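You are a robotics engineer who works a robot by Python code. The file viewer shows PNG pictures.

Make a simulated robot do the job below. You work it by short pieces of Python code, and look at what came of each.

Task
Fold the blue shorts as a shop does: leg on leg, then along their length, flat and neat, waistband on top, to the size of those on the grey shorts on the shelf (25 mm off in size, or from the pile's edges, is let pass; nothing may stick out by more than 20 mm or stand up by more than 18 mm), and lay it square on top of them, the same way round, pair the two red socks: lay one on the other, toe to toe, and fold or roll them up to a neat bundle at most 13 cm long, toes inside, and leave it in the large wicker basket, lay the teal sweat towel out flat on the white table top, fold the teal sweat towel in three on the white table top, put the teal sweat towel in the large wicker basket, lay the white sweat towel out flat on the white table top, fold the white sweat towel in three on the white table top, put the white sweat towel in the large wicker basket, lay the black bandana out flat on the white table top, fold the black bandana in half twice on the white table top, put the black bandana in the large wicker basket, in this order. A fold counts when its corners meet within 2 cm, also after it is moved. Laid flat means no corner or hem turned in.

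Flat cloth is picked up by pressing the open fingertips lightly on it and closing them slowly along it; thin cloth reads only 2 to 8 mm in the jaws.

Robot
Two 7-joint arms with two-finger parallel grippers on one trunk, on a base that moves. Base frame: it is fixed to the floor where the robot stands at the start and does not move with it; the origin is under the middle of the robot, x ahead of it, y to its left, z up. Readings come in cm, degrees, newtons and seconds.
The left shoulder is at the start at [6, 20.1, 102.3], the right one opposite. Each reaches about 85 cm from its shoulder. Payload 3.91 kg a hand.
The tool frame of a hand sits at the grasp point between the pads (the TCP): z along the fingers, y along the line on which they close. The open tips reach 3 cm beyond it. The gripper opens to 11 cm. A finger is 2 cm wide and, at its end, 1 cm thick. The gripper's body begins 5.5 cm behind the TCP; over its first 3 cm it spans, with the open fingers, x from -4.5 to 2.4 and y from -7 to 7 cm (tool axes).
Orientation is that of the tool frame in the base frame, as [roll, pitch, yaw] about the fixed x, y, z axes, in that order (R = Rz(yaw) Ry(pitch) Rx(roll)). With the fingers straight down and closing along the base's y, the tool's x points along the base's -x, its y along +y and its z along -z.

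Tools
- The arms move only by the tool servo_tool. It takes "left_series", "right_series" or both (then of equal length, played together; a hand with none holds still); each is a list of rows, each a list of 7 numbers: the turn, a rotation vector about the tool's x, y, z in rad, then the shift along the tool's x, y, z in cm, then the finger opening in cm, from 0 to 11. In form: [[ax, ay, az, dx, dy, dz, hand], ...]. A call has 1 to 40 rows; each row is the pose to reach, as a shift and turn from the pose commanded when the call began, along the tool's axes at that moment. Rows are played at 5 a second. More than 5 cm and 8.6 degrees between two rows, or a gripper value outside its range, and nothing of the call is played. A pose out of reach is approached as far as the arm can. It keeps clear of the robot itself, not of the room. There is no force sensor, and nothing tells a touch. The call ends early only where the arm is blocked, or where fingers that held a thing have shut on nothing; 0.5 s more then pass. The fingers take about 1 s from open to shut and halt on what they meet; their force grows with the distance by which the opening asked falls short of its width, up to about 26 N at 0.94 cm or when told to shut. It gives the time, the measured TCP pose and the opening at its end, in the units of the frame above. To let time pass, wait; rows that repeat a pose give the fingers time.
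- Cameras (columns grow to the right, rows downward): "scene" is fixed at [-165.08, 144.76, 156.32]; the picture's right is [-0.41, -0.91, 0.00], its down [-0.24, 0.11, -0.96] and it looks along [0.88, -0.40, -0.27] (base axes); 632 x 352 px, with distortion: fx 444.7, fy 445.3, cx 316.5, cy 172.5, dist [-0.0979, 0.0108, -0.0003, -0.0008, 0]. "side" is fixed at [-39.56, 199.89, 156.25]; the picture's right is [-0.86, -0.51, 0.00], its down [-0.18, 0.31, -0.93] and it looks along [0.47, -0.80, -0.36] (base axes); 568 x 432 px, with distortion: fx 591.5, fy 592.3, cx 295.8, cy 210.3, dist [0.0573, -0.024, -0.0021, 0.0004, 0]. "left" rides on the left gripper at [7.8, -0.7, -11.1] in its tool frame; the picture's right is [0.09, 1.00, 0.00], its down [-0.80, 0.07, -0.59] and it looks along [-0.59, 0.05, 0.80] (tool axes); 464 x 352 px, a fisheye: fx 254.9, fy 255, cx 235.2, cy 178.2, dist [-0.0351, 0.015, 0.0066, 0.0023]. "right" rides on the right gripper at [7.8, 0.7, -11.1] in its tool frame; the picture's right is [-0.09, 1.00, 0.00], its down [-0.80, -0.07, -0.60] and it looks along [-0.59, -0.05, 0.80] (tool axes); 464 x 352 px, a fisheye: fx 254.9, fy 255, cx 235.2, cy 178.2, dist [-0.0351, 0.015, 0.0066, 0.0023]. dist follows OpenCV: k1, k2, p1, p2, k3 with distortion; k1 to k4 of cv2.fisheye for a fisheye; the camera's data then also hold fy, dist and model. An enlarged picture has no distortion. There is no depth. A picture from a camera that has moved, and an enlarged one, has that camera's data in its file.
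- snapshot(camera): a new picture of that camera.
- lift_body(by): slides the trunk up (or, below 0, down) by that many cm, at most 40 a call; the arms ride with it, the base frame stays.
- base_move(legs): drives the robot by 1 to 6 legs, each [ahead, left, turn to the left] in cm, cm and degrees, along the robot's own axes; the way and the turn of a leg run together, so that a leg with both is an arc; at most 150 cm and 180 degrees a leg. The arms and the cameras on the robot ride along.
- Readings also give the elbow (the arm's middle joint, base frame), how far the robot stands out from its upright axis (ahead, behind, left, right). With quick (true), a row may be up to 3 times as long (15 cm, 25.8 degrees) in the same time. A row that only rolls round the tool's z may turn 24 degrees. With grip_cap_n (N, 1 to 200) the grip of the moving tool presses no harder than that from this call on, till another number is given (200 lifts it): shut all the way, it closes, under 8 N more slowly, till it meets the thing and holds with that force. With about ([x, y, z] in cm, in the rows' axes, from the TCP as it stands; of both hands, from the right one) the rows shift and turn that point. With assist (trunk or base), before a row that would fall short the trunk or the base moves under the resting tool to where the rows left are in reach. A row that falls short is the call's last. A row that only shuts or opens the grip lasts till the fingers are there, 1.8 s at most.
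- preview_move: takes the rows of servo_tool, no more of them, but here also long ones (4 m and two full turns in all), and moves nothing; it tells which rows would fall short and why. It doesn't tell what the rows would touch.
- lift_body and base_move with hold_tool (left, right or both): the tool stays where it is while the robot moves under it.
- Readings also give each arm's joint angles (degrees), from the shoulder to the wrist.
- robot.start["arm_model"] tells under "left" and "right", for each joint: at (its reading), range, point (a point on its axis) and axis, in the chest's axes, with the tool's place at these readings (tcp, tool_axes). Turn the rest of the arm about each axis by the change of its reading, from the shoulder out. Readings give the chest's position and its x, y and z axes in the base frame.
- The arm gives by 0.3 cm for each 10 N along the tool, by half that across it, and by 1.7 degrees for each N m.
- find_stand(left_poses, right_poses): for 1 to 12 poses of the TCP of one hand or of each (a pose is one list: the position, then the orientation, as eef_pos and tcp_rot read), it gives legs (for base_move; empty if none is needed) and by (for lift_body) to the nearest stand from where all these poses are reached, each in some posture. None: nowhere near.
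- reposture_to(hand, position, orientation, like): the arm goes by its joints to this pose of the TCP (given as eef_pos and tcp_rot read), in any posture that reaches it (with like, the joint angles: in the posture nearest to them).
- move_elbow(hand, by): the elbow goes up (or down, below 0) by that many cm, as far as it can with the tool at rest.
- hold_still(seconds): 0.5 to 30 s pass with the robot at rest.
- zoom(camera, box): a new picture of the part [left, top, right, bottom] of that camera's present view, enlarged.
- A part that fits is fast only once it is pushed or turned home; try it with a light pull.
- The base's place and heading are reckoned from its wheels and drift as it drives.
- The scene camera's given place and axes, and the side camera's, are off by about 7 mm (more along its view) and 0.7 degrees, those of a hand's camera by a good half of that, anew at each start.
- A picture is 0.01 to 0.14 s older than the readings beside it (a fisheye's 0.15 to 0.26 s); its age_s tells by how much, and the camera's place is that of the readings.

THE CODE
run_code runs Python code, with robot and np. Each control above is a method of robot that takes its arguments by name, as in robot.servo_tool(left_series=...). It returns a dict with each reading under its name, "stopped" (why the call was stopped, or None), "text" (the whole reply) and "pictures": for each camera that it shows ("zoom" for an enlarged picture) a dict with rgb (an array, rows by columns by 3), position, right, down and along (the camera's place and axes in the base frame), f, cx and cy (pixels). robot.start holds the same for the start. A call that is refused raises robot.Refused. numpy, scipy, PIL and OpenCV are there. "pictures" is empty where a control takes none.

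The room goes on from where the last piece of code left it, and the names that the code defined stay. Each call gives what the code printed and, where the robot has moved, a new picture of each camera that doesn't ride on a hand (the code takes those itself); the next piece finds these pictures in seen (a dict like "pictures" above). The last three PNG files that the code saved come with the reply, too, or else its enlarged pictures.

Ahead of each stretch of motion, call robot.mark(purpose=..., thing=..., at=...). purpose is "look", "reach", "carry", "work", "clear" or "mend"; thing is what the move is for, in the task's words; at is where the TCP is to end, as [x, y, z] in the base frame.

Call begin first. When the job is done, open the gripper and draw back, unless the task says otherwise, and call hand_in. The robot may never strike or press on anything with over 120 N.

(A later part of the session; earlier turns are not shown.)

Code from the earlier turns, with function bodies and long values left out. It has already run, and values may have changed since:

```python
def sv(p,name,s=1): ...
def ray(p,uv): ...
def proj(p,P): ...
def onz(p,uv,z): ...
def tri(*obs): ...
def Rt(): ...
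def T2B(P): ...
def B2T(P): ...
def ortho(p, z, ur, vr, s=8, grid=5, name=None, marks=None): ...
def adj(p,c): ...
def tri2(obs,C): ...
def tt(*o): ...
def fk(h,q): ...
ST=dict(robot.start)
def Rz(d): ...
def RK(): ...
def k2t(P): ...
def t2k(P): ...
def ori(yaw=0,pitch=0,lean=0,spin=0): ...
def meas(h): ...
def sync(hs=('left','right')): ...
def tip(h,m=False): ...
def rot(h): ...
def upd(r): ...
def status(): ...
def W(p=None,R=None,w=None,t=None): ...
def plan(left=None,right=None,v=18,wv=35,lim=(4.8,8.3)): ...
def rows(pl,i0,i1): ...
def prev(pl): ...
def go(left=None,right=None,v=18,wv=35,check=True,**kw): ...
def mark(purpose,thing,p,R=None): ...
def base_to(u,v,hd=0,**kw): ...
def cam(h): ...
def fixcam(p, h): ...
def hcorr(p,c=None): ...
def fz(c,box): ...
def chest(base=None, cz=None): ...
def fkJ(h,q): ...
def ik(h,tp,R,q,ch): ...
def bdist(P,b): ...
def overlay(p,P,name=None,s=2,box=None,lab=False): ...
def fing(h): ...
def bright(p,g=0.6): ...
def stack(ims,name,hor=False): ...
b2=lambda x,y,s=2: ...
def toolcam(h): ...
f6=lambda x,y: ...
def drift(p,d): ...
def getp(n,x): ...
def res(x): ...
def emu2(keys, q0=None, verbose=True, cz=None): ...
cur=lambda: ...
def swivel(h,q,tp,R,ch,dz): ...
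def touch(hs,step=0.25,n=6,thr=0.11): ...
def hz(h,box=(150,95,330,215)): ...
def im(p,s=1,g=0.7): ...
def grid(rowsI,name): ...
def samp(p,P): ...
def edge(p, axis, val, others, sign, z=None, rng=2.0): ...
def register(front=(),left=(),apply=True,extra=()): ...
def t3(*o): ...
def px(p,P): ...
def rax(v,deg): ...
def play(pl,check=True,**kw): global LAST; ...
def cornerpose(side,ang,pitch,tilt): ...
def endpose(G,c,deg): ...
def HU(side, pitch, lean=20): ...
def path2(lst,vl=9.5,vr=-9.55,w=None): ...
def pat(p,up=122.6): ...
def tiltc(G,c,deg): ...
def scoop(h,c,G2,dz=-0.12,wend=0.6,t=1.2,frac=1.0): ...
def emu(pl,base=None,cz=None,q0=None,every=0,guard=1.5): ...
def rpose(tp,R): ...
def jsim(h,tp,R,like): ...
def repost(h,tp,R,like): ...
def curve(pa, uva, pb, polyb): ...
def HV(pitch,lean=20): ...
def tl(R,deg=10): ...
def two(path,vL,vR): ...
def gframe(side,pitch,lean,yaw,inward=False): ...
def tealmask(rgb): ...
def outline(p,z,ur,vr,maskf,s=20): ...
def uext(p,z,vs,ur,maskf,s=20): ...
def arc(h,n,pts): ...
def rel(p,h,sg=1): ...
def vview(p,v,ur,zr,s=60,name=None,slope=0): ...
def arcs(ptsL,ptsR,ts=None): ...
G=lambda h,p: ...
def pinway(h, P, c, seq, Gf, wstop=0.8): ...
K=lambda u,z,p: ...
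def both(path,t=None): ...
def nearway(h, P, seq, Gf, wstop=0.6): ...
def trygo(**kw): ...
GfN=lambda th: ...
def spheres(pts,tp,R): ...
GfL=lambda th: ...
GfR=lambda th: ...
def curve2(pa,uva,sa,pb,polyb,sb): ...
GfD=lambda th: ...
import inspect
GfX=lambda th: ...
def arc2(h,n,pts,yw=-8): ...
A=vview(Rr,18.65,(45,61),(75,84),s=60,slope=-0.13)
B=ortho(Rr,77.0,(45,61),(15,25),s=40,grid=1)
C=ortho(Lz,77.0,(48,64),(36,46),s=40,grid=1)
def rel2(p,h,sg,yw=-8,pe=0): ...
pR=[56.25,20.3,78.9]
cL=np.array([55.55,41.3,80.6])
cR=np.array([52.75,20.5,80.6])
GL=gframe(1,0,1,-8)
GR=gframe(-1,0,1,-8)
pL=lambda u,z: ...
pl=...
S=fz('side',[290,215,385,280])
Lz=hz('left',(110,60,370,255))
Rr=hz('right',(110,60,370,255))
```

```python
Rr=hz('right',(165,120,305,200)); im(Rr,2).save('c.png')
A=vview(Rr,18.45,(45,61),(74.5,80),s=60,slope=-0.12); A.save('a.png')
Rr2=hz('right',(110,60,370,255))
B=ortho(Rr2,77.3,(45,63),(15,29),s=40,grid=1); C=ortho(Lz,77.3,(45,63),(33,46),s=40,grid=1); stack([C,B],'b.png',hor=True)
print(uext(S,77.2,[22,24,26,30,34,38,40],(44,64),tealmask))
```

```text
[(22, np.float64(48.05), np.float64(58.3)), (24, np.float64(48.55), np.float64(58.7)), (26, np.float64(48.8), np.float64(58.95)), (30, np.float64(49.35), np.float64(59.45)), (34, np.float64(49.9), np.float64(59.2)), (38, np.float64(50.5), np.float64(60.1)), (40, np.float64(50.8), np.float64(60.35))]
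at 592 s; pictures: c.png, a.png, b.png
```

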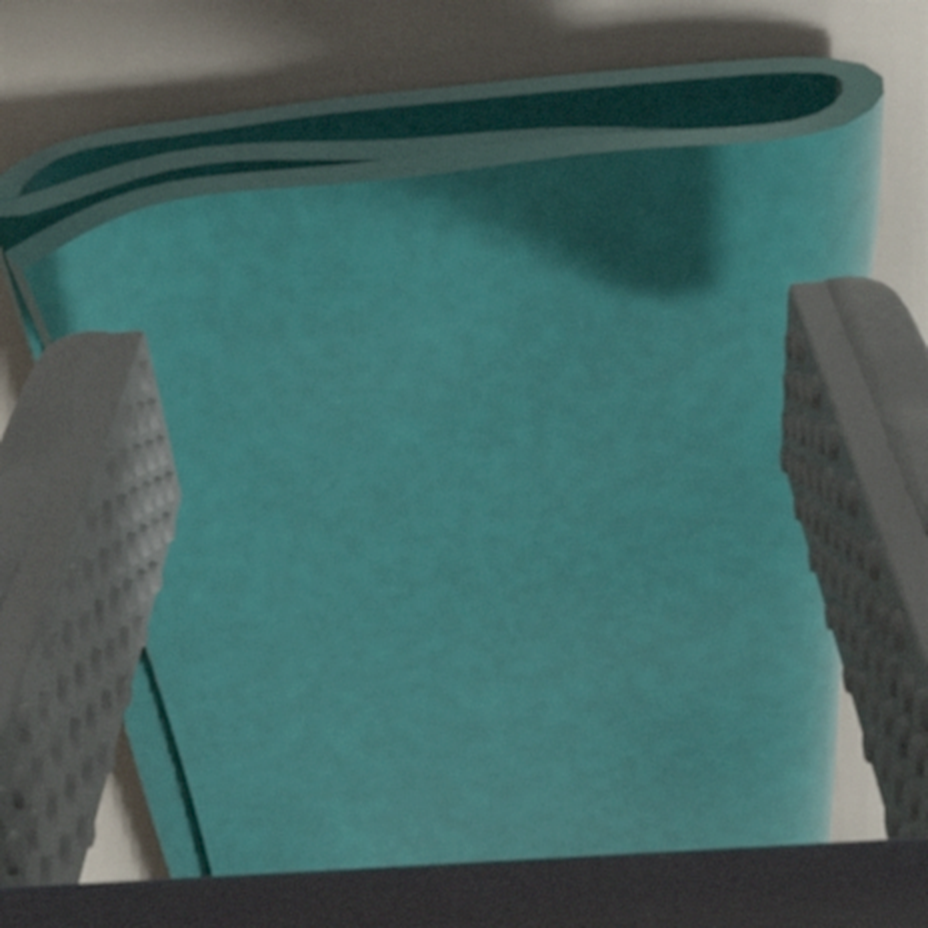

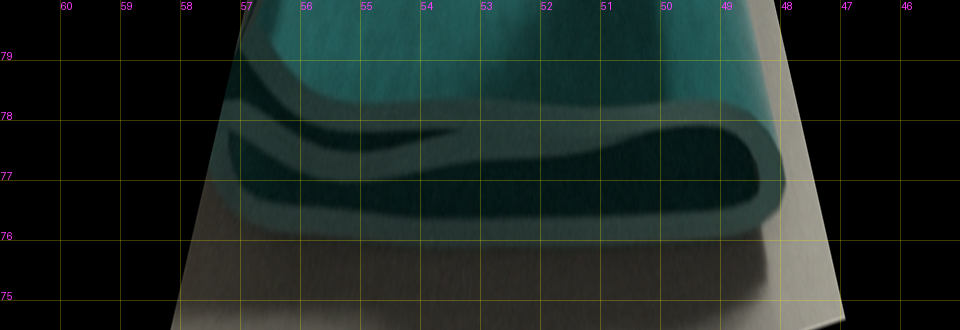

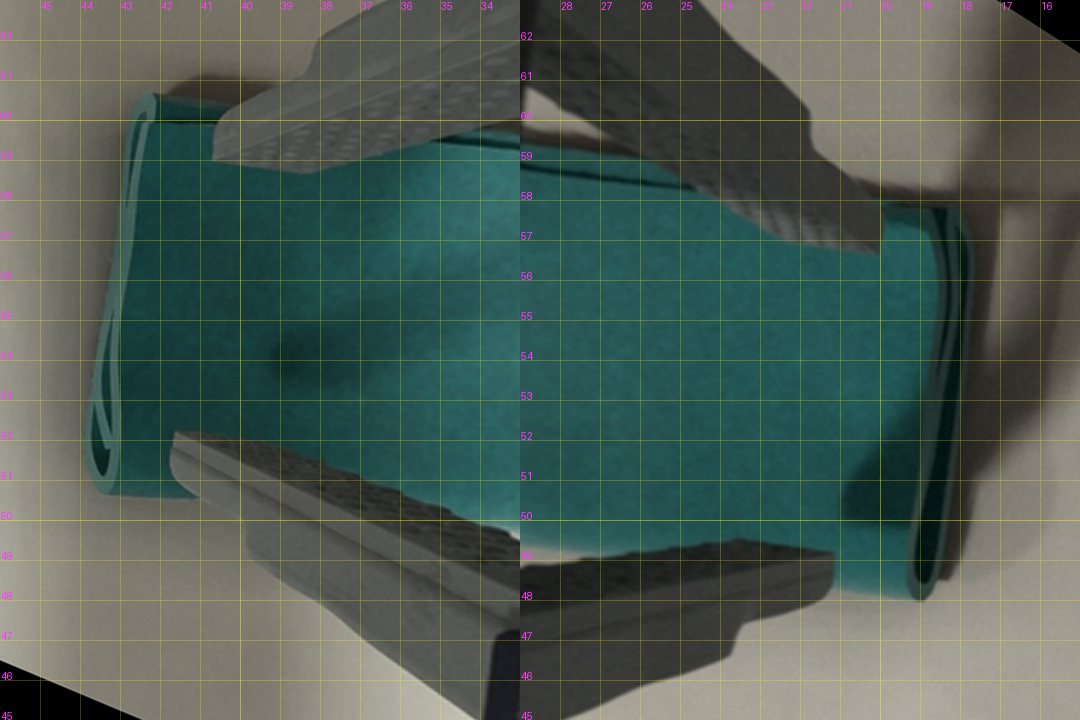

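```python
YW=-7.5; cF=np.array([np.cos(np.radians(YW)),np.sin(np.radians(YW)),0])
GfL=lambda th:gframe(1,-th,3,YW); GfR=lambda th:gframe(-1,-th,3,YW)
PL=np.array([50.45,40.3,77.27])+3.9*cF; PR=np.array([48.35,22.4,77.27])+3.9*cF
seq=[(-13.2,4.5,0.7),(-12,3.8,0.4),(-2,3.3,0.5),(-2,2.5,0.4),(-16,1.6,0.6),(-28,0.7,0.6),(-30,0,0.5)]
wl=pinway('left',PL,-cF,seq,GfL); wr=pinway('right',PR,-cF,seq,GfR)
up=lambda w,dz:W(w['p']+[0,0,dz],w['R'],w['w'],0.9)
pl=plan(left=[up(wl[0],2.6)]+wl,right=[up(wr[0],2.6)]+wr,v=8)
emu(pl); mark('reach','teal sweat towel',wl[-1]['p'],wl[-1]['R']); play(pl); status()
S=fz('side',[290,215,385,280]); Lz=hz('left',(130,70,390,265)); Rr=hz('right',(90,70,350,265))
im(S,2).save('a.png'); stack([im(Lz,1.5),im(Rr,1.5)],'b.png',hor=True)
```

```text
left rows 25 q [-47.  60. -47. 122. -45. -23. -31.] elbow [ 32.  35. 126.] wrist [43. 43. 97.] err 0.03 {'table': 5.5}
right rows 25 q [-69.  74. -57. 122. -55. -22.  16.] elbow [ 24.  34. 121.] wrist [40. 22. 97.] err 0.04 {'table': 5.5}
arm-arm -7.2
Traceback (most recent call last):
  File "code203", line 8, in <module>
    emu(pl); mark('reach','teal sweat towel',wl[-1]['p'],wl[-1]['R']); play(pl); status()
    ~~~^^^^
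  File "code66", line 18, in emu
    if guard is not None and worst<guard: raise RuntimeError('clearance %.1f'%worst)
                                          ^^^^^^^^^^^^^^^^^^^^^^^^^^^^^^^^^^^^^^^^^^
RuntimeError: clearance -6.7
at 592 s; pictures: none, as the robot has not moved
```

```python
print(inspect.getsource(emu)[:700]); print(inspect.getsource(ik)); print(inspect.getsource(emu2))
def mk(lean):
    GfL=lambda th:gframe(1,-th,lean,YW); GfR=lambda th:gframe(-1,-th,lean,YW)
    wl=pinway('left',PL,-cF,seq,GfL); wr=pinway('right',PR,-cF,seq,GfR)
    return plan(left=[up(wl[0],2.6)]+wl,right=[up(wr[0],2.6)]+wr,v=8)
for lean in (-3,0,8,14):
    print('lean',lean); emu(mk(lean),guard=None)
```

```text
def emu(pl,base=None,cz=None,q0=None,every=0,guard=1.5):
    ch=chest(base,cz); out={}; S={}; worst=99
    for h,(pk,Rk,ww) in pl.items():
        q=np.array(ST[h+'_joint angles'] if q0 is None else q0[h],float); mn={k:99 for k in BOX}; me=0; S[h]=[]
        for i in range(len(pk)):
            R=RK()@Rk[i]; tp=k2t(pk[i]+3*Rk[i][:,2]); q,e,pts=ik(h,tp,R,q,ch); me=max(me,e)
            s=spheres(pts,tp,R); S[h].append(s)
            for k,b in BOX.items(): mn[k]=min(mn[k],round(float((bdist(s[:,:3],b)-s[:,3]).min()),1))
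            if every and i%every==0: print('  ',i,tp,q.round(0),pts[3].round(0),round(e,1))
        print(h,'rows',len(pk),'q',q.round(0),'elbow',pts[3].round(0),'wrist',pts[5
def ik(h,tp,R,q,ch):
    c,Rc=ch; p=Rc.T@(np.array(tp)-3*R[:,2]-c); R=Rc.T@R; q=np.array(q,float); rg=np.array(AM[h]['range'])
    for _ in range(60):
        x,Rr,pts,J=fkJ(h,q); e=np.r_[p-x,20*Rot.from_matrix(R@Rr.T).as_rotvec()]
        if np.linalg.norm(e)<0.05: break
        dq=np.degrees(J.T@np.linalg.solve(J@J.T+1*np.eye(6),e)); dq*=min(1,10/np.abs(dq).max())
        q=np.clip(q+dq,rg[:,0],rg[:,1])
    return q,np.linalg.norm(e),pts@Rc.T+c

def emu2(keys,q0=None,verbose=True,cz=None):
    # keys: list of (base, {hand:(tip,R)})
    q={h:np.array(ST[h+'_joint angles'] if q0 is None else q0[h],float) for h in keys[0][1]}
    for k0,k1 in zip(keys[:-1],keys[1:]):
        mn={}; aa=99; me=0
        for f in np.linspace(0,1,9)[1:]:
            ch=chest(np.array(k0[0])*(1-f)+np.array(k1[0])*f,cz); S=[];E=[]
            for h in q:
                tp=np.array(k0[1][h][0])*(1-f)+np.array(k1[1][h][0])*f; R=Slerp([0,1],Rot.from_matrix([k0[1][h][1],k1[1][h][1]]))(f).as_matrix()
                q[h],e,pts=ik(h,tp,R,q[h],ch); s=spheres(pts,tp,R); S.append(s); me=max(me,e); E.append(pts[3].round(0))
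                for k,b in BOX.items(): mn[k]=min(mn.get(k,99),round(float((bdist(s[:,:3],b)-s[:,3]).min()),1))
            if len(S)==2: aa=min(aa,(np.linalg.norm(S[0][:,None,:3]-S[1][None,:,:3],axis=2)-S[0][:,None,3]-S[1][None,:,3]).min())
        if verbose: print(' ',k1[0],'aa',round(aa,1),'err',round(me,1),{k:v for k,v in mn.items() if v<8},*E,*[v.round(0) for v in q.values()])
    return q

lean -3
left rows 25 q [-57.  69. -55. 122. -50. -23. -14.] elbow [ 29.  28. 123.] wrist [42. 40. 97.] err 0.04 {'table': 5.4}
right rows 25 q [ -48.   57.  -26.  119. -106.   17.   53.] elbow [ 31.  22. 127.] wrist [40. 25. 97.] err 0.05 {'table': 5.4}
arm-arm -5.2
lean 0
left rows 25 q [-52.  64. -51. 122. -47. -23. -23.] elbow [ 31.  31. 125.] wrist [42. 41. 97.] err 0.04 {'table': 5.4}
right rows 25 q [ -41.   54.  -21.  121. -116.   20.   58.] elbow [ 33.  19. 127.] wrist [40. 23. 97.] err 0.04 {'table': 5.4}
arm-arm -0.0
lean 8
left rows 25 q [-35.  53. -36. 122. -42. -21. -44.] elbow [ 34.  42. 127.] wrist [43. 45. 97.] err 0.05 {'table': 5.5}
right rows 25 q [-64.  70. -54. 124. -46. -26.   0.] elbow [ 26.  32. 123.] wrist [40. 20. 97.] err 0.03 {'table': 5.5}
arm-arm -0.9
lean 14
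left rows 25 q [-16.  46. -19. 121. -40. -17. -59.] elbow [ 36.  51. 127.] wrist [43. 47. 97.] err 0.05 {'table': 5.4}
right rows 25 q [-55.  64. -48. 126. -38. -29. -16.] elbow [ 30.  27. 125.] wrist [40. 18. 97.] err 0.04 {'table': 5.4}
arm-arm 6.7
at 592 s; pictures: none, as the robot has not moved
```

```python
def lowered(h,dz,q=None,tp=None,R=None,ch=None):
    ch=chest() if ch is None else ch; q=np.array(ST[h+'_joint angles'] if q is None else q,float); tp=tip(h) if tp is None else tp; R=rot(h) if R is None else R
    q,e,pts=ik(h,tp,R,q,ch); z0=pts[3][2]
    for _ in range(200):
        J=fkJ(h,q)[3]; n=np.linalg.svd(J)[2][-1]; best=None
        for s in (1,-1):
            q2,e,p2=ik(h,tp,R,q+s*1.5*n,ch)
            if best is None or p2[3][2]<best[1][3][2]: best=(q2,p2)
        q=best[0]
        if best[1][3][2]<z0-dz: break
    return q,best[1][3]
for dz in (3,6):
    q0={}
    for h in('left','right'): q0[h],el=lowered(h,dz); print(h,q0[h].round(0),el.round(0))
    for lean in (3,8):
        print('dz',dz,'lean',lean); q1=emu(mk(lean),q0=q0,guard=None)
        k0=([5.96,28.73,0],{'left':(wl[-1]['p'],gframe(1,30,lean,YW)),'right':(wr[-1]['p'],gframe(-1,30,lean,YW))})
        k1=([5.96,28.73,0],{'left':([52,38,95],gframe(1,35,10,0)),'right':([52,20,95],gframe(-1,35,10,0))})
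        k2=([5.96,28.73,0],{'left':([52,38,121],gframe(1,40,12,0)),'right':([52,20,121],gframe(-1,40,12,0))})
        emu2([k0,k1,k2],q1)
```

```text
left [ 10.  50.  27.  95. -51.  55. -53.] [ 38.  61. 121.]
right [  5.  50.  28. 100. -53.  53. -28.] [ 38.  -1. 122.]
dz 3 lean 3
left rows 25 q [   4.   47.   14.  122. -128.   29.   25.] elbow [ 37.  58. 124.] wrist [43. 43. 97.] err 0.03 {'table': 5.5}
right rows 25 q [ -14.   51.    8.  122. -117.   38.   44.] elbow [ 38.   7. 125.] wrist [40. 22. 97.] err 0.03 {'table': 5.5}
arm-arm 3.9
  [5.96, 28.73, 0] aa 4.5 err 0.0 {'table': 7.6} [ 21.  59. 133.] [ 21.  -1. 134.] [ -7.  16.  16. 125. -71.  23. -15.] [-12.  17.  12. 125. -71.  23. -14.]
  [5.96, 28.73, 0] aa 8.2 err 0.0 {} [ 12.  60. 134.] [ 12.  -3. 134.] [ -5.  -0.  30.  94. -29.  58. -57.] [-10.   1.  26.  93. -30.  59. -55.]
dz 3 lean 8
left rows 25 q [  12.   47.   19.  122. -131.   25.   22.] elbow [ 36.  62. 122.] wrist [43. 45. 97.] err 0.03 {'table': 5.5}
right rows 25 q [  -7.   50.   12.  124. -126.   36.   47.] elbow [ 38.   4. 124.] wrist [40. 20. 97.] err 0.04 {'table': 5.5}
arm-arm 6.0
  [5.96, 28.73, 0] aa 7.0 err 0.0 {'table': 7.6} [ 21.  59. 133.] [ 21.  -1. 134.] [ -4.  16.  19. 125. -72.  24. -15.] [-12.  16.  11. 125. -70.  23. -14.]
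  [5.96, 28.73, 0] aa 8.2 err 0.0 {} [ 12.  60. 134.] [ 12.  -3. 134.] [ -2.  -0.  33.  94. -29.  58. -57.] [-11.   1.  26.  93. -30.  59. -55.]
left [ 17.  54.  39.  95. -60.  61. -47.] [ 38.  64. 118.]
right [ 13.  54.  40. 100. -62.  60. -22.] [ 39.  -4. 119.]
dz 6 lean 3
left rows 25 q [  16.   51.   29.  122. -123.   38.   14.] elbow [ 37.  63. 120.] wrist [43. 43. 97.] err 0.02 {'table': 5.5}
right rows 25 q [   0.   54.   25.  122. -116.   49.   35.] elbow [ 40.   2. 121.] wrist [40. 22. 97.] err 0.05 {'table': 5.5}
arm-arm 3.9
  [5.96, 28.73, 0] aa 4.5 err 0.0 {'table': 7.6} [ 23.  62. 132.] [ 23.  -4. 132.] [ 14.  19.  40. 125. -78.  31. -11.] [  9.  19.  36. 125. -78.  30. -10.]
  [5.96, 28.73, 0] aa 8.2 err 0.0 {} [ 12.  60. 134.] [ 12.  -3. 134.] [ 21.  -0.  56.  94. -29.  58. -57.] [ 14.   1.  51.  93. -31.  59. -55.]
dz 6 lean 8
left rows 25 q [  22.   51.   32.  122. -125.   33.   10.] elbow [ 36.  66. 119.] wrist [43. 45. 97.] err 0.04 {'table': 5.5}
right rows 25 q [   6.   54.   27.  124. -123.   46.   37.] elbow [ 39.  -1. 120.] wrist [40. 20. 97.] err 0.02 {'table': 5.5}
arm-arm 6.0
  [5.96, 28.73, 0] aa 7.0 err 0.0 {'table': 7.6} [ 23.  63. 131.] [ 23.  -4. 132.] [ 16.  20.  42. 125. -79.  32. -11.] [  9.  19.  35. 125. -78.  30. -10.]
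  [5.96, 28.73, 0] aa 8.2 err 0.0 {} [ 12.  60. 134.] [ 12.  -3. 134.] [ 24.  -0.  59.  94. -29.  58. -57.] [ 14.   1.  51.  93. -31.  59. -55.]
at 592 s; pictures: none, as the robot has not moved
```

```python
mark('reach','teal sweat towel',wl[-1]['p'],wl[-1]['R'])
for h in('left','right'): upd(robot.move_elbow(hand=h,by=-4))
status()
pl=mk(4); emu(pl); play(pl); status()
S=fz('side',[290,215,385,280]); Lz=hz('left',(130,70,390,265)); Rr=hz('right',(90,70,350,265))
im(S,2).save('a.png'); stack([im(Lz,1.5),im(Rr,1.5)],'b.png',hor=True)
```

```text
t 594.4 base [ 5.96 28.73] 0.16 chest z 102.48
  left tip [55.66 41.68 80.16] dev [ 0.16 -0.04 -0.04] 0.28 w 5.41 elbow [ 37.75  61.52 120.5 ] q [12.1, 51.3, 31.2, 94.8, -54.2, 57.1, -50.2]
  right tip [52.76 20.01 80.06] dev [ 0.01 -0.09 -0.14] 0.29 w 6.04 elbow [ 38.06  -1.72 121.4 ] q [7.5, 50.8, 30.5, 99.9, -54.6, 54.4, -26.7]
left rows 25 q [  10.   48.   20.  122. -127.   31.   20.] elbow [ 37.  61. 122.] wrist [43. 43. 97.] err 0.04 {'table': 5.5}
right rows 25 q [ -10.   51.   12.  123. -118.   40.   43.] elbow [ 38.   6. 124.] wrist [40. 22. 97.] err 0.03 {'table': 5.5}
arm-arm 4.4
t 599.8 base [ 5.98 28.74] 0.16 chest z 102.54
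  left tip [54.06 39.83 77.06] dev [ 0.09 -0.01 -0.01] 0.06 w 0.97 elbow [ 36.7   60.75 122.4 ] q [9.4, 47.9, 19.9, 122.2, -126.7, 31.0, 20.5]
  right tip [51.87 21.86 77.03] dev [-0.   -0.07 -0.04] 0.09 w 0.86 elbow [ 38.12   5.02 123.7 ] q [-8.0, 51.2, 14.1, 123.0, -118.6, 40.7, 41.9]
at 600 s; pictures: scene, side, a.png, b.png
```

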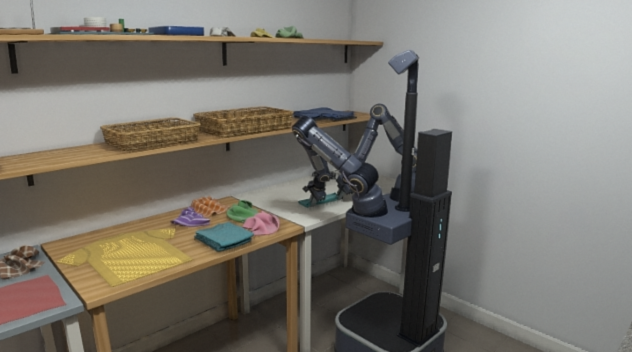

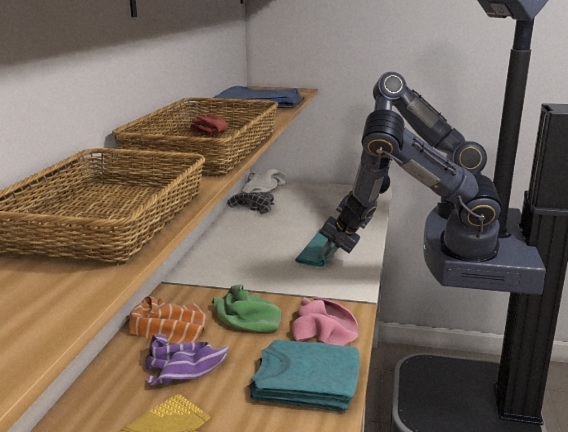

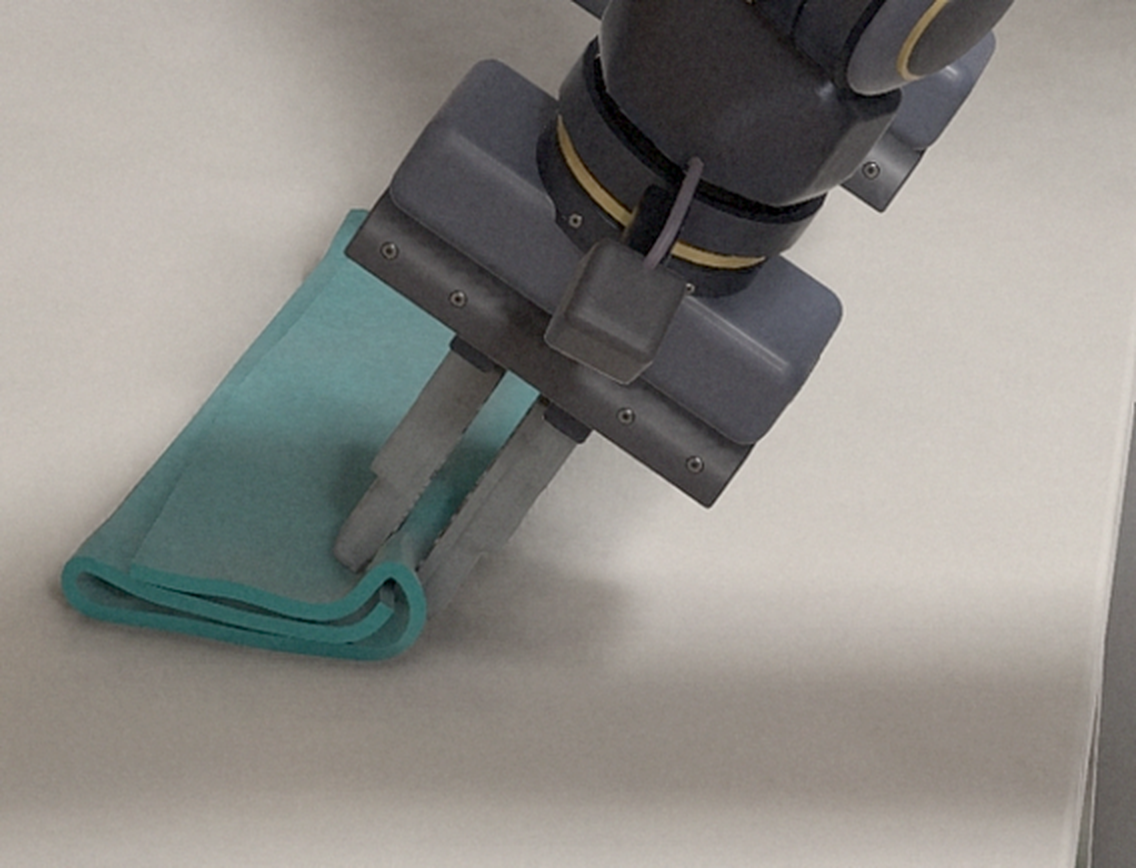

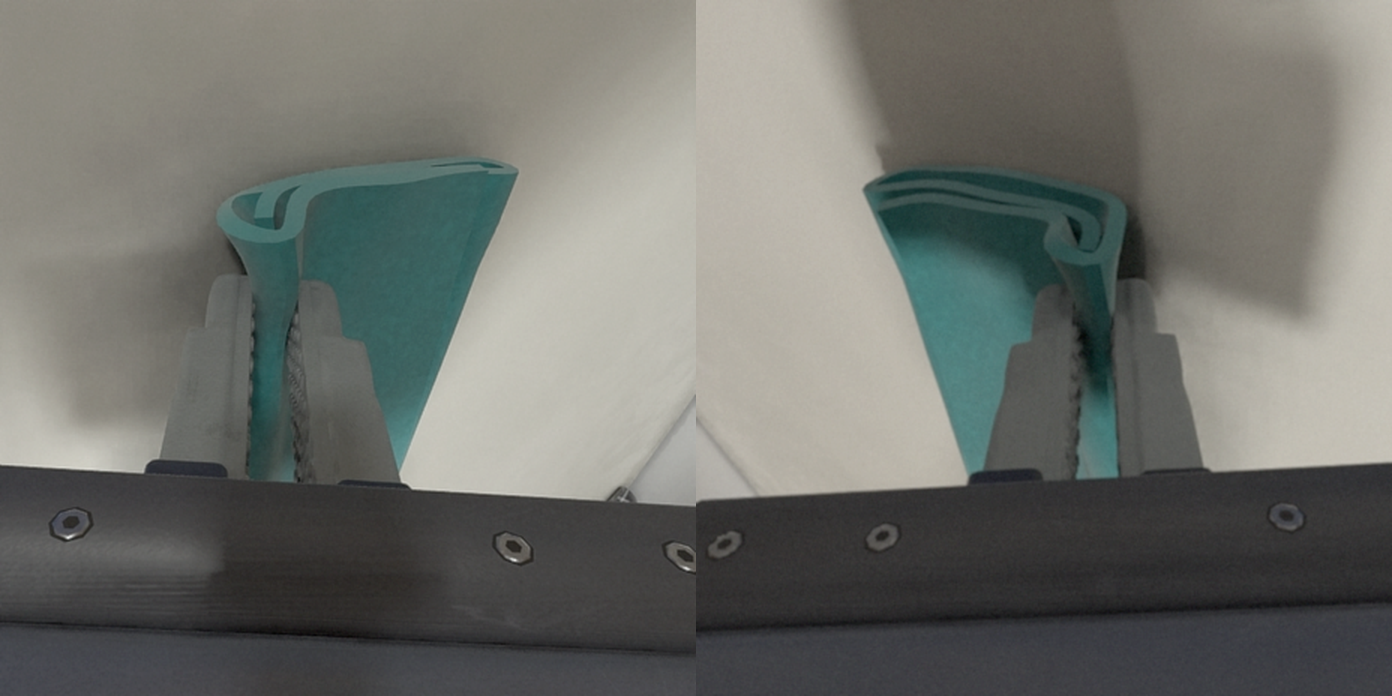

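```python
S2=fz('side',[290,245,335,275]); A=vview(S2,42.8,(50,64),(75,82),s=70,slope=-0.14); A.save('a.png')
Rr=hz('right',(130,110,290,200)); im(Rr,2).save('c.png'); vview(Rr,18.5,(47,61),(75,82),s=70,slope=-0.12,name='b.png')
```

```text
at 600 s; pictures: a.png, c.png, b.png
```

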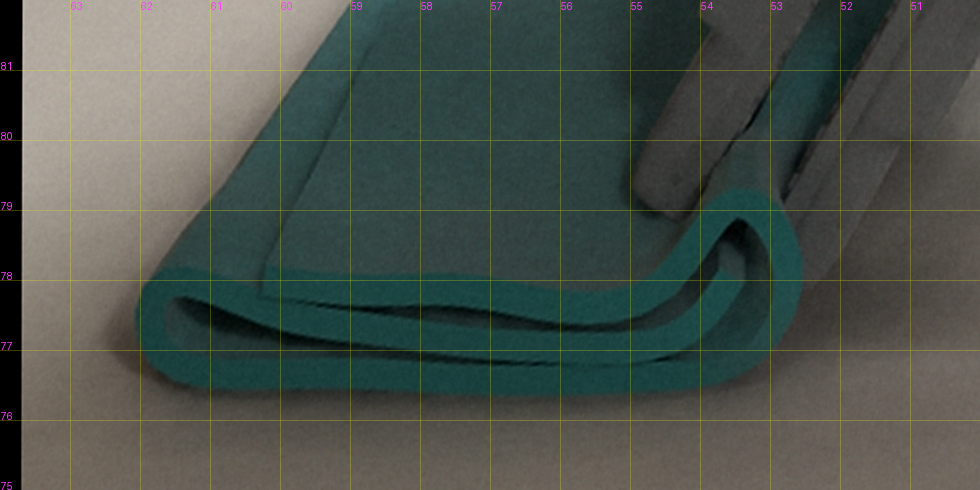

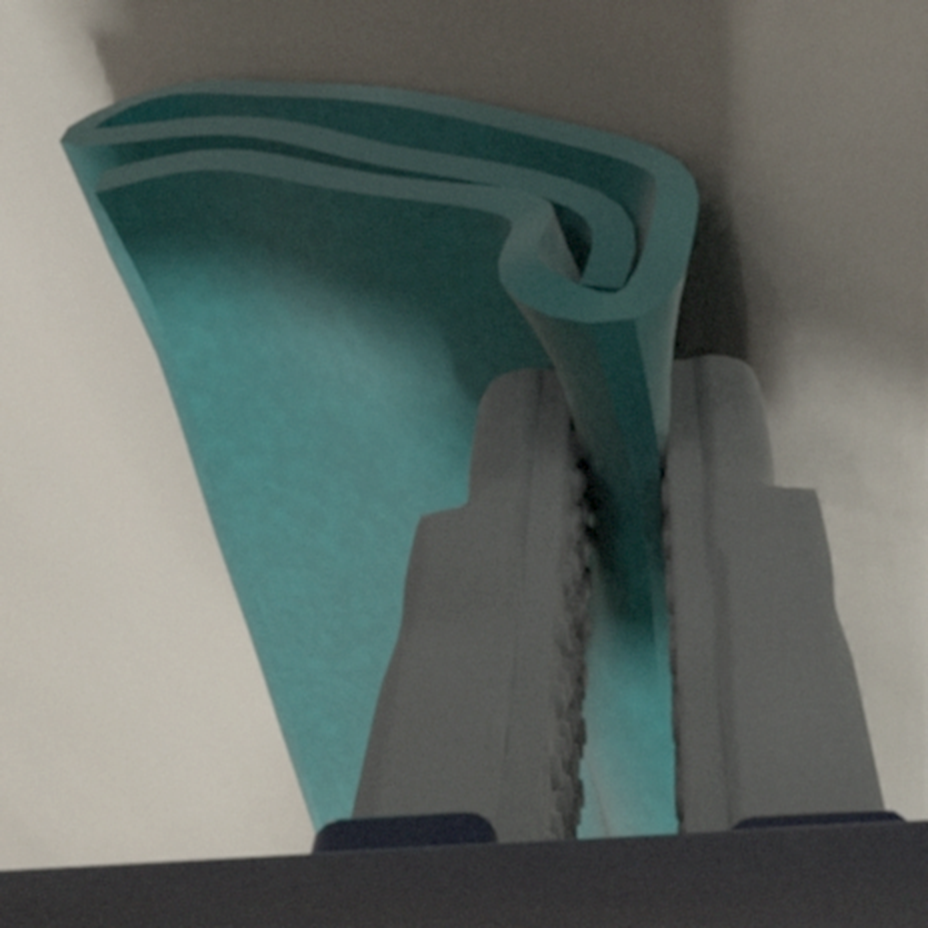

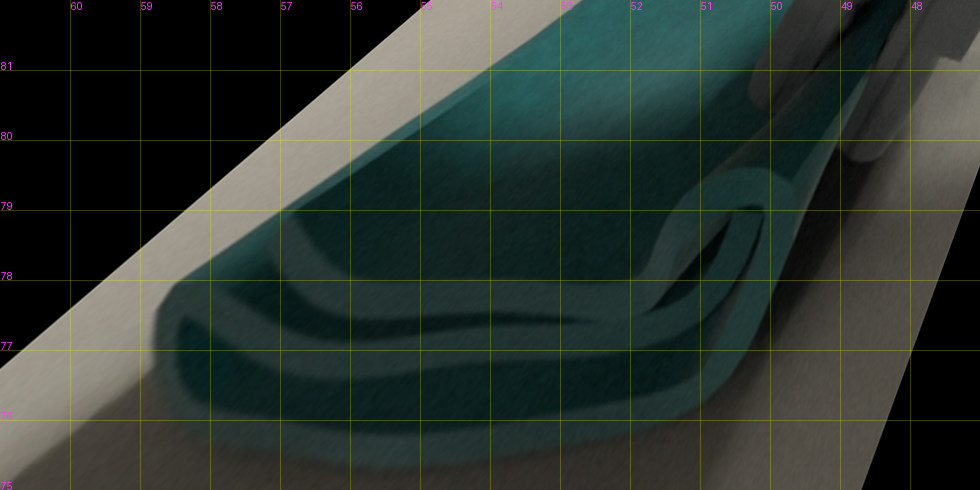

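```python
GfL=lambda th:gframe(1,-th,4,YW); GfR=lambda th:gframe(-1,-th,4,YW)
def bend(P,Gf):
    return pinway(None,P+[0,0,0.35],-cF,[(-15,0,0.6)],Gf,wstop=0.9)+pinway(None,P+[0,0,0.75]+0.3*cF,-cF,[(25,0,1.4)],Gf,wstop=0.9)
pl=plan(left=bend(PL,GfL),right=bend(PR,GfR),v=8,wv=28); emu(pl); mark('mend','teal sweat towel',PL+[0,0,0.8]); play(pl); status()
S2=fz('side',[290,245,335,275]); A=vview(S2,42.8,(50,64),(75,82),s=70,slope=-0.14); A.save('a.png')
Rr=hz('right',(100,100,290,215)); im(Rr,2).save('c.png'); vview(Rr,18.5,(47,61),(75,82),s=70,slope=-0.12,name='b.png')
```

```text
left rows 13 q [  7.  66.  27.  71. -37.  82. -63.] elbow [ 43.  57. 114.] wrist [64. 40. 99.] err 0.02 {'shelf': 7.3, 'table': 5.8}
right rows 13 q [  9.  65.  32.  78. -36.  75. -45.] elbow [ 42.  -1. 114.] wrist [62. 19. 99.] err 0.04 {'table': 5.8}
arm-arm 4.6
t 602.8 base [ 5.96 28.73] 0.16 chest z 102.54
  left tip [54.34 39.74 78.23] dev [ 0.13 -0.06  0.02] 0.15 w 0.88 elbow [ 42.6   57.16 114.4 ] q [6.5, 65.8, 27.1, 70.8, -36.5, 81.9, -63.4]
  right tip [52.16 21.78 78.14] dev [ 0.05 -0.13 -0.07] 0.16 w 0.7 elbow [ 42.23  -0.67 114.5 ] q [9.2, 64.6, 31.9, 78.2, -35.5, 74.8, -44.7]
at 603 s; pictures: scene, side, a.png, c.png, b.png
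```

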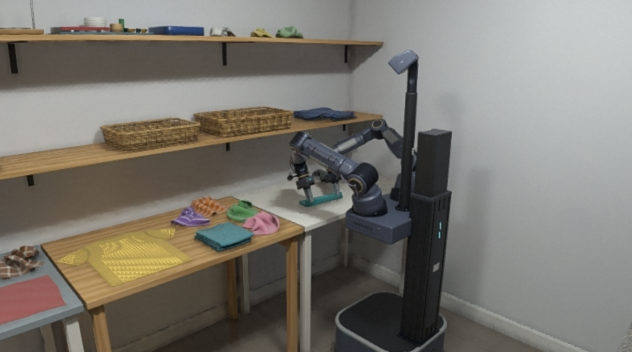

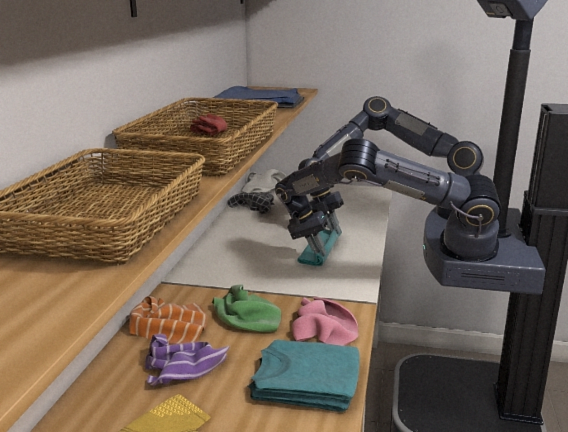

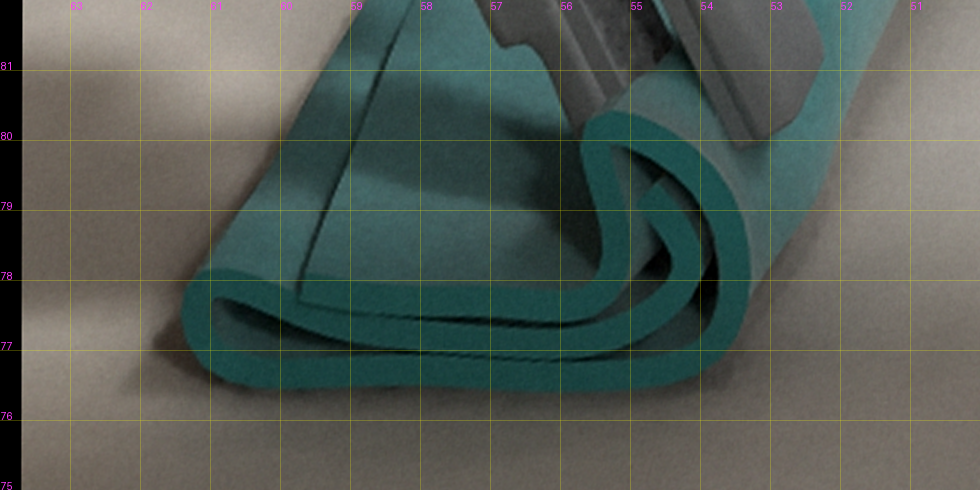

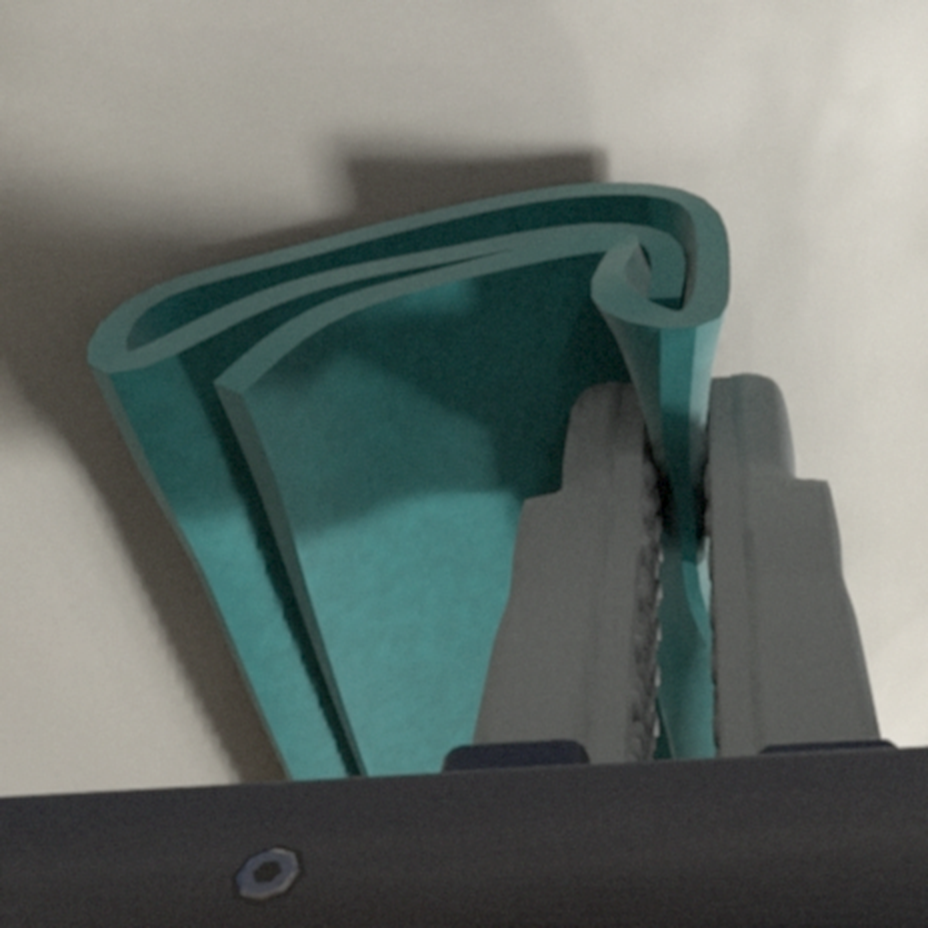

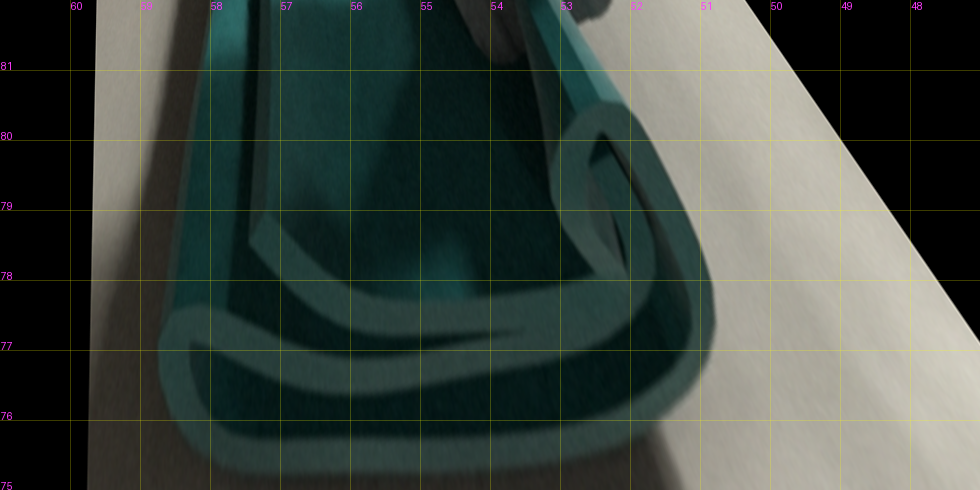

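```python
def unb(P,Gf,s):
    o=pinway(None,P+[0,0,0.45],-cF,[(-20,0,1.4)],Gf,wstop=0.9)+pinway(None,P+[0,0,0.5],-cF,[(-30,0,0.4)],Gf,wstop=0.9)
    o+=pinway(None,P+[0,0,0.9]-0.3*cF,-cF,[(-22,3.2,0.7)],Gf)+pinway(None,P+[0,0,1.0]-2.4*cF,-cF,[(-18,3.6,0.7)],Gf)
    o+=[W(P+[0,0,4.0]-2.0*cF,gframe(s,5,2,YW),5.0,0.6),W(P+[0,0,3.6]+3.8*cF,gframe(s,-6,2,YW),7.0,0.9)]
    return o
pl=plan(left=unb(PL,GfL,1),right=unb(PR,GfR,-1),v=9,wv=35); emu(pl); mark('mend','teal sweat towel',PL+[0,0,3.6]+3.8*cF)
try: play(pl)
except RuntimeError as e: print(e)
status()
def prof(vl=42.9,vr=18.5,ul=(49,64),ur=(46,61)):
    global S2,Rr,Lz
    S2=fz('side',[290,240,342,277]); A=vview(S2,vl,ul,(75,81),s=70,slope=-0.14)
    Rr=hz('right',(110,60,370,255)); Lz=hz('left',(110,60,370,255)); B=vview(Rr,vr,ur,(75,81),s=70,slope=-0.12); stack([A,B],'a.png')
    stack([im(Lz,1.5),im(Rr,1.5)],'b.png',hor=True)
prof(); S=fz('side',[290,215,385,280]); im(S,2).save('c.png')
```

```text
left rows 26 q [  3.  55.  22.  81. -39.  63. -61.] elbow [ 40.  57. 120.] wrist [ 61.  40. 104.] err 0.05 {'shelf': 5.4, 'table': 6.1, 'bfront': 7.7, 'bright': 7.9}
right rows 26 q [  2.  55.  24.  86. -41.  61. -40.] elbow [ 40.   1. 121.] wrist [ 58.  20. 104.] err 0.03 {'shelf': 6.9, 'table': 6.1}
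arm-arm 3.4
t 608.4 base [ 5.96 28.73] 0.16 chest z 102.48
  left tip [58.22 39.22 80.8 ] dev [ 0.14 -0.07 -0.07] 0.25 w 6.86 elbow [ 39.62  56.4  120.5 ] q [1.4, 55.0, 20.2, 81.1, -38.3, 62.9, -61.5]
  right tip [55.96 21.31 80.83] dev [-0.02 -0.09 -0.04] 0.16 w 6.9 elbow [ 39.52   0.93 120.5 ] q [2.6, 54.5, 25.3, 86.5, -41.8, 60.8, -39.4]
at 608 s; pictures: scene, side, a.png, b.png, c.png
```

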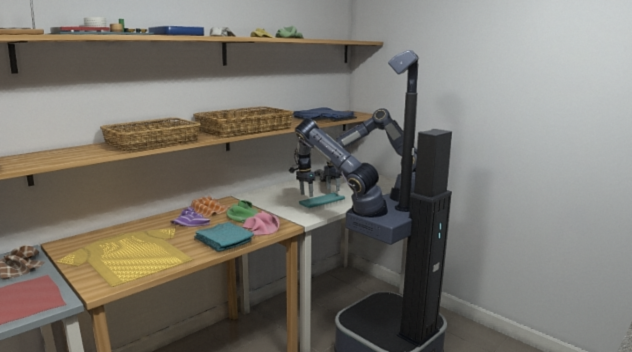

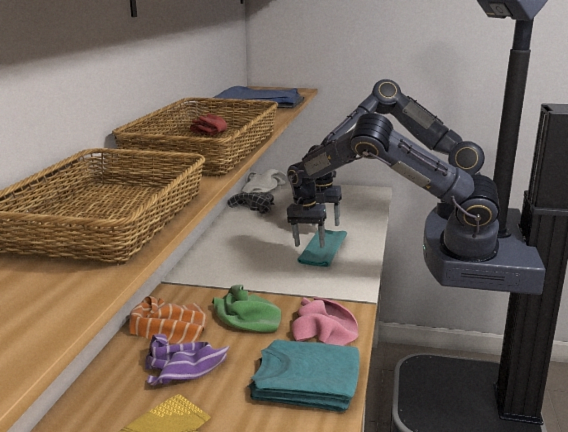

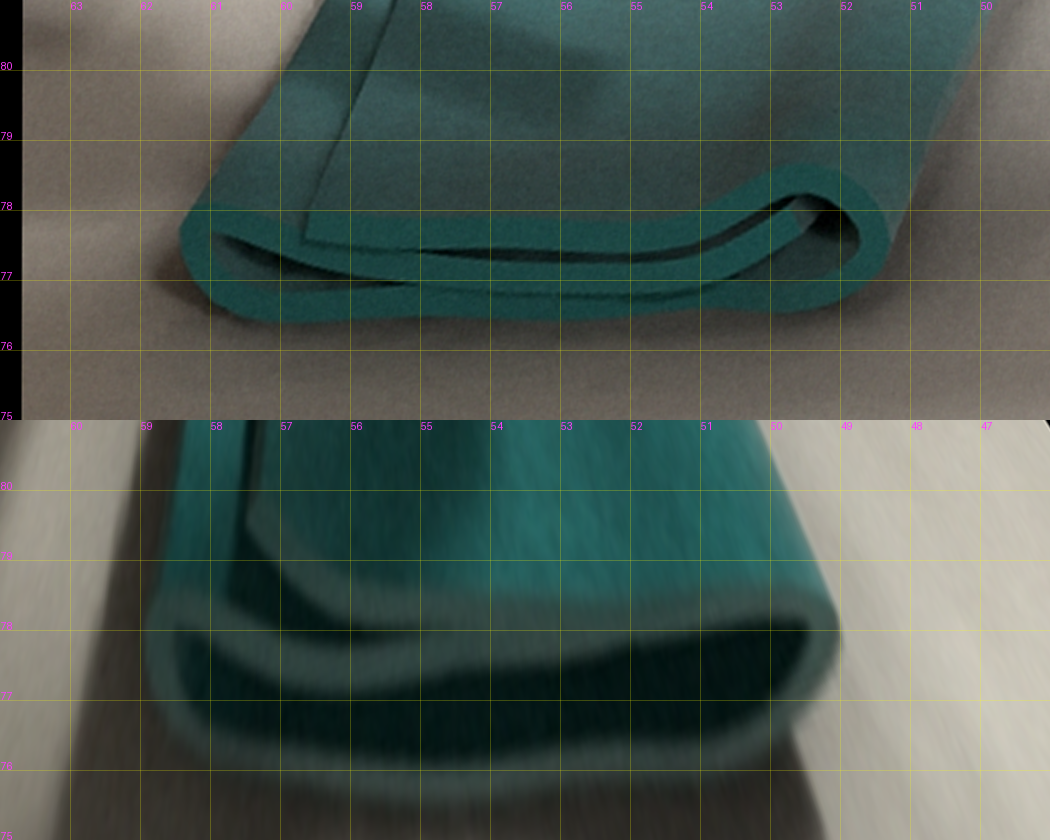

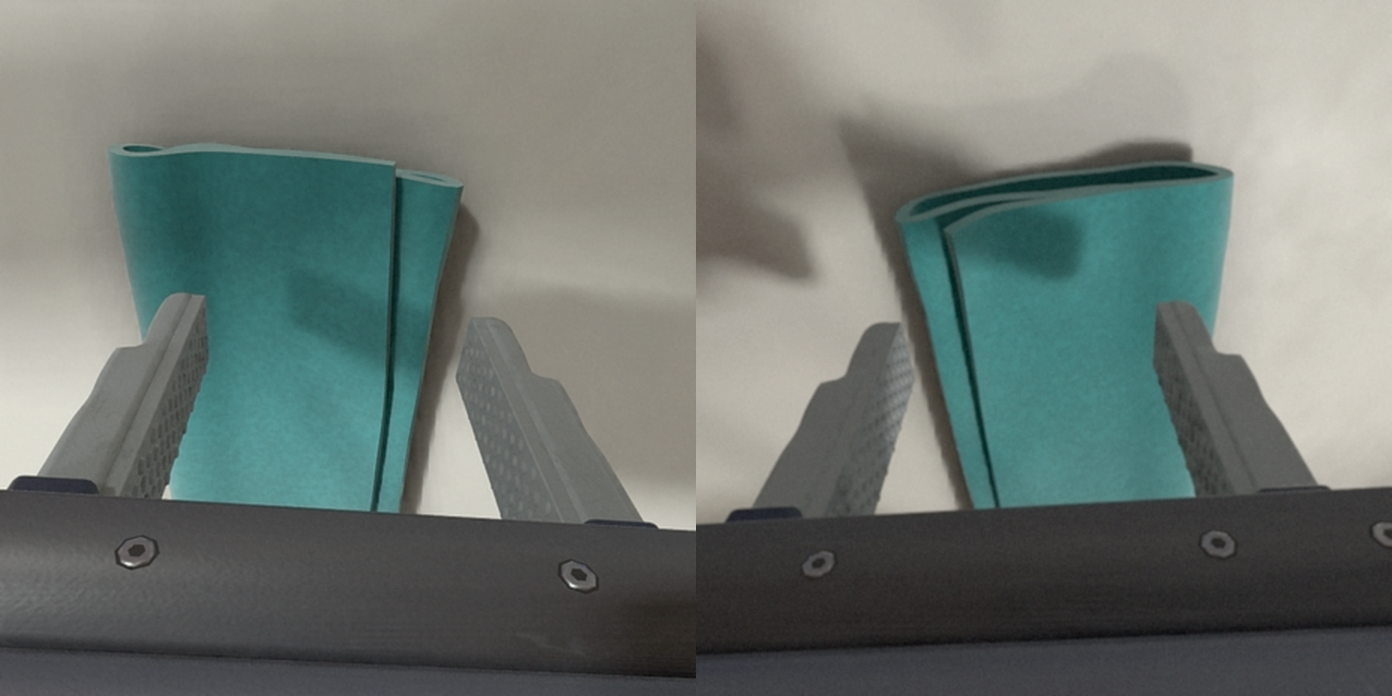

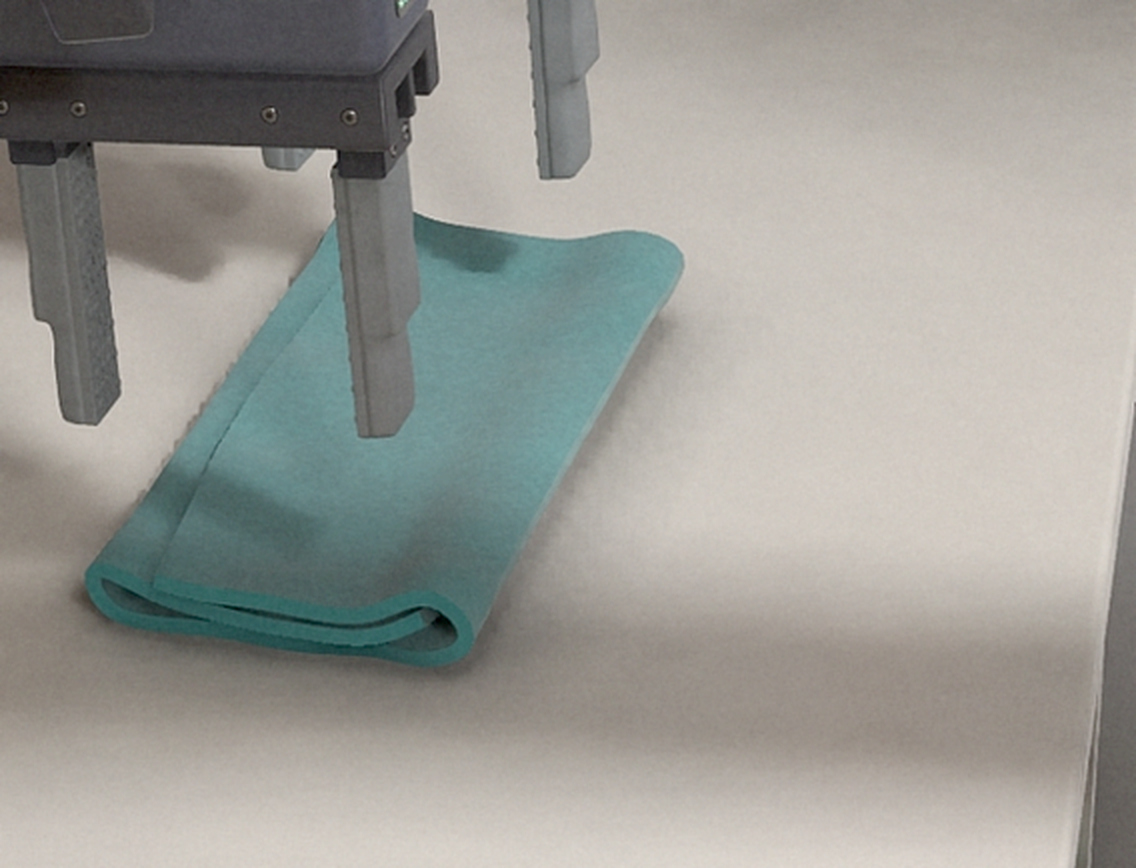

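```python
A=ortho(Lz,77.2,(48,64),(33,46),s=40,grid=1); B=ortho(Rr,77.2,(46,62),(15,28),s=40,grid=1); stack([A,B],'c.png',hor=True)
GL_=lambda th:gframe(1,th,2,YW); GR_=lambda th:gframe(-1,th,2,YW)   # outer finger = far one
QL=np.array([61.1,40.6,77.33])-5.2*cF; QR=np.array([59.1,20.4,77.36])-5.2*cF
def shove(Q,G,w1): return pinway(None,Q+[0,0,1.8],cF,[(-8,6.0,0.7)],G)+pinway(None,Q,cF,[(-8,5.9,0.6),(-10,w1,1.2)],G)
pl=plan(left=shove(QL,GL_,4.1),right=shove(QR,GR_,4.3),v=8); emu(pl); mark('mend','teal sweat towel',QL+2*cF); play(pl); status(); prof()
```

```text
left rows 15 q [  4.  60.  19.  78. -38.  64. -64.] elbow [ 41.  57. 118.] wrist [ 62.  41. 100.] err 0.01 {'shelf': 5.4, 'bfront': 7.7, 'bright': 7.9}
right rows 15 q [  4.  61.  24.  82. -41.  62. -43.] elbow [ 42.   1. 117.] wrist [ 60.  19. 100.] err 0.01 {'shelf': 6.9}
arm-arm 3.7
t 612.0 base [ 5.96 28.73] 0.16 chest z 102.48
  left tip [58.09 40.99 76.96] dev [ 0.15 -0.02 -0.01] 0.35 w 4.09 elbow [ 41.12  56.67 117.8 ] q [3.7, 59.9, 18.8, 78.0, -38.2, 63.4, -64.4]
  right tip [56.1  20.71 76.88] dev [ 0.06 -0.09 -0.11] 0.21 w 4.33 elbow [ 41.36   0.96 117.4 ] q [4.4, 60.4, 24.2, 82.3, -41.0, 61.4, -42.8]
at 612 s; pictures: scene, side, c.png, a.png, b.png
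```

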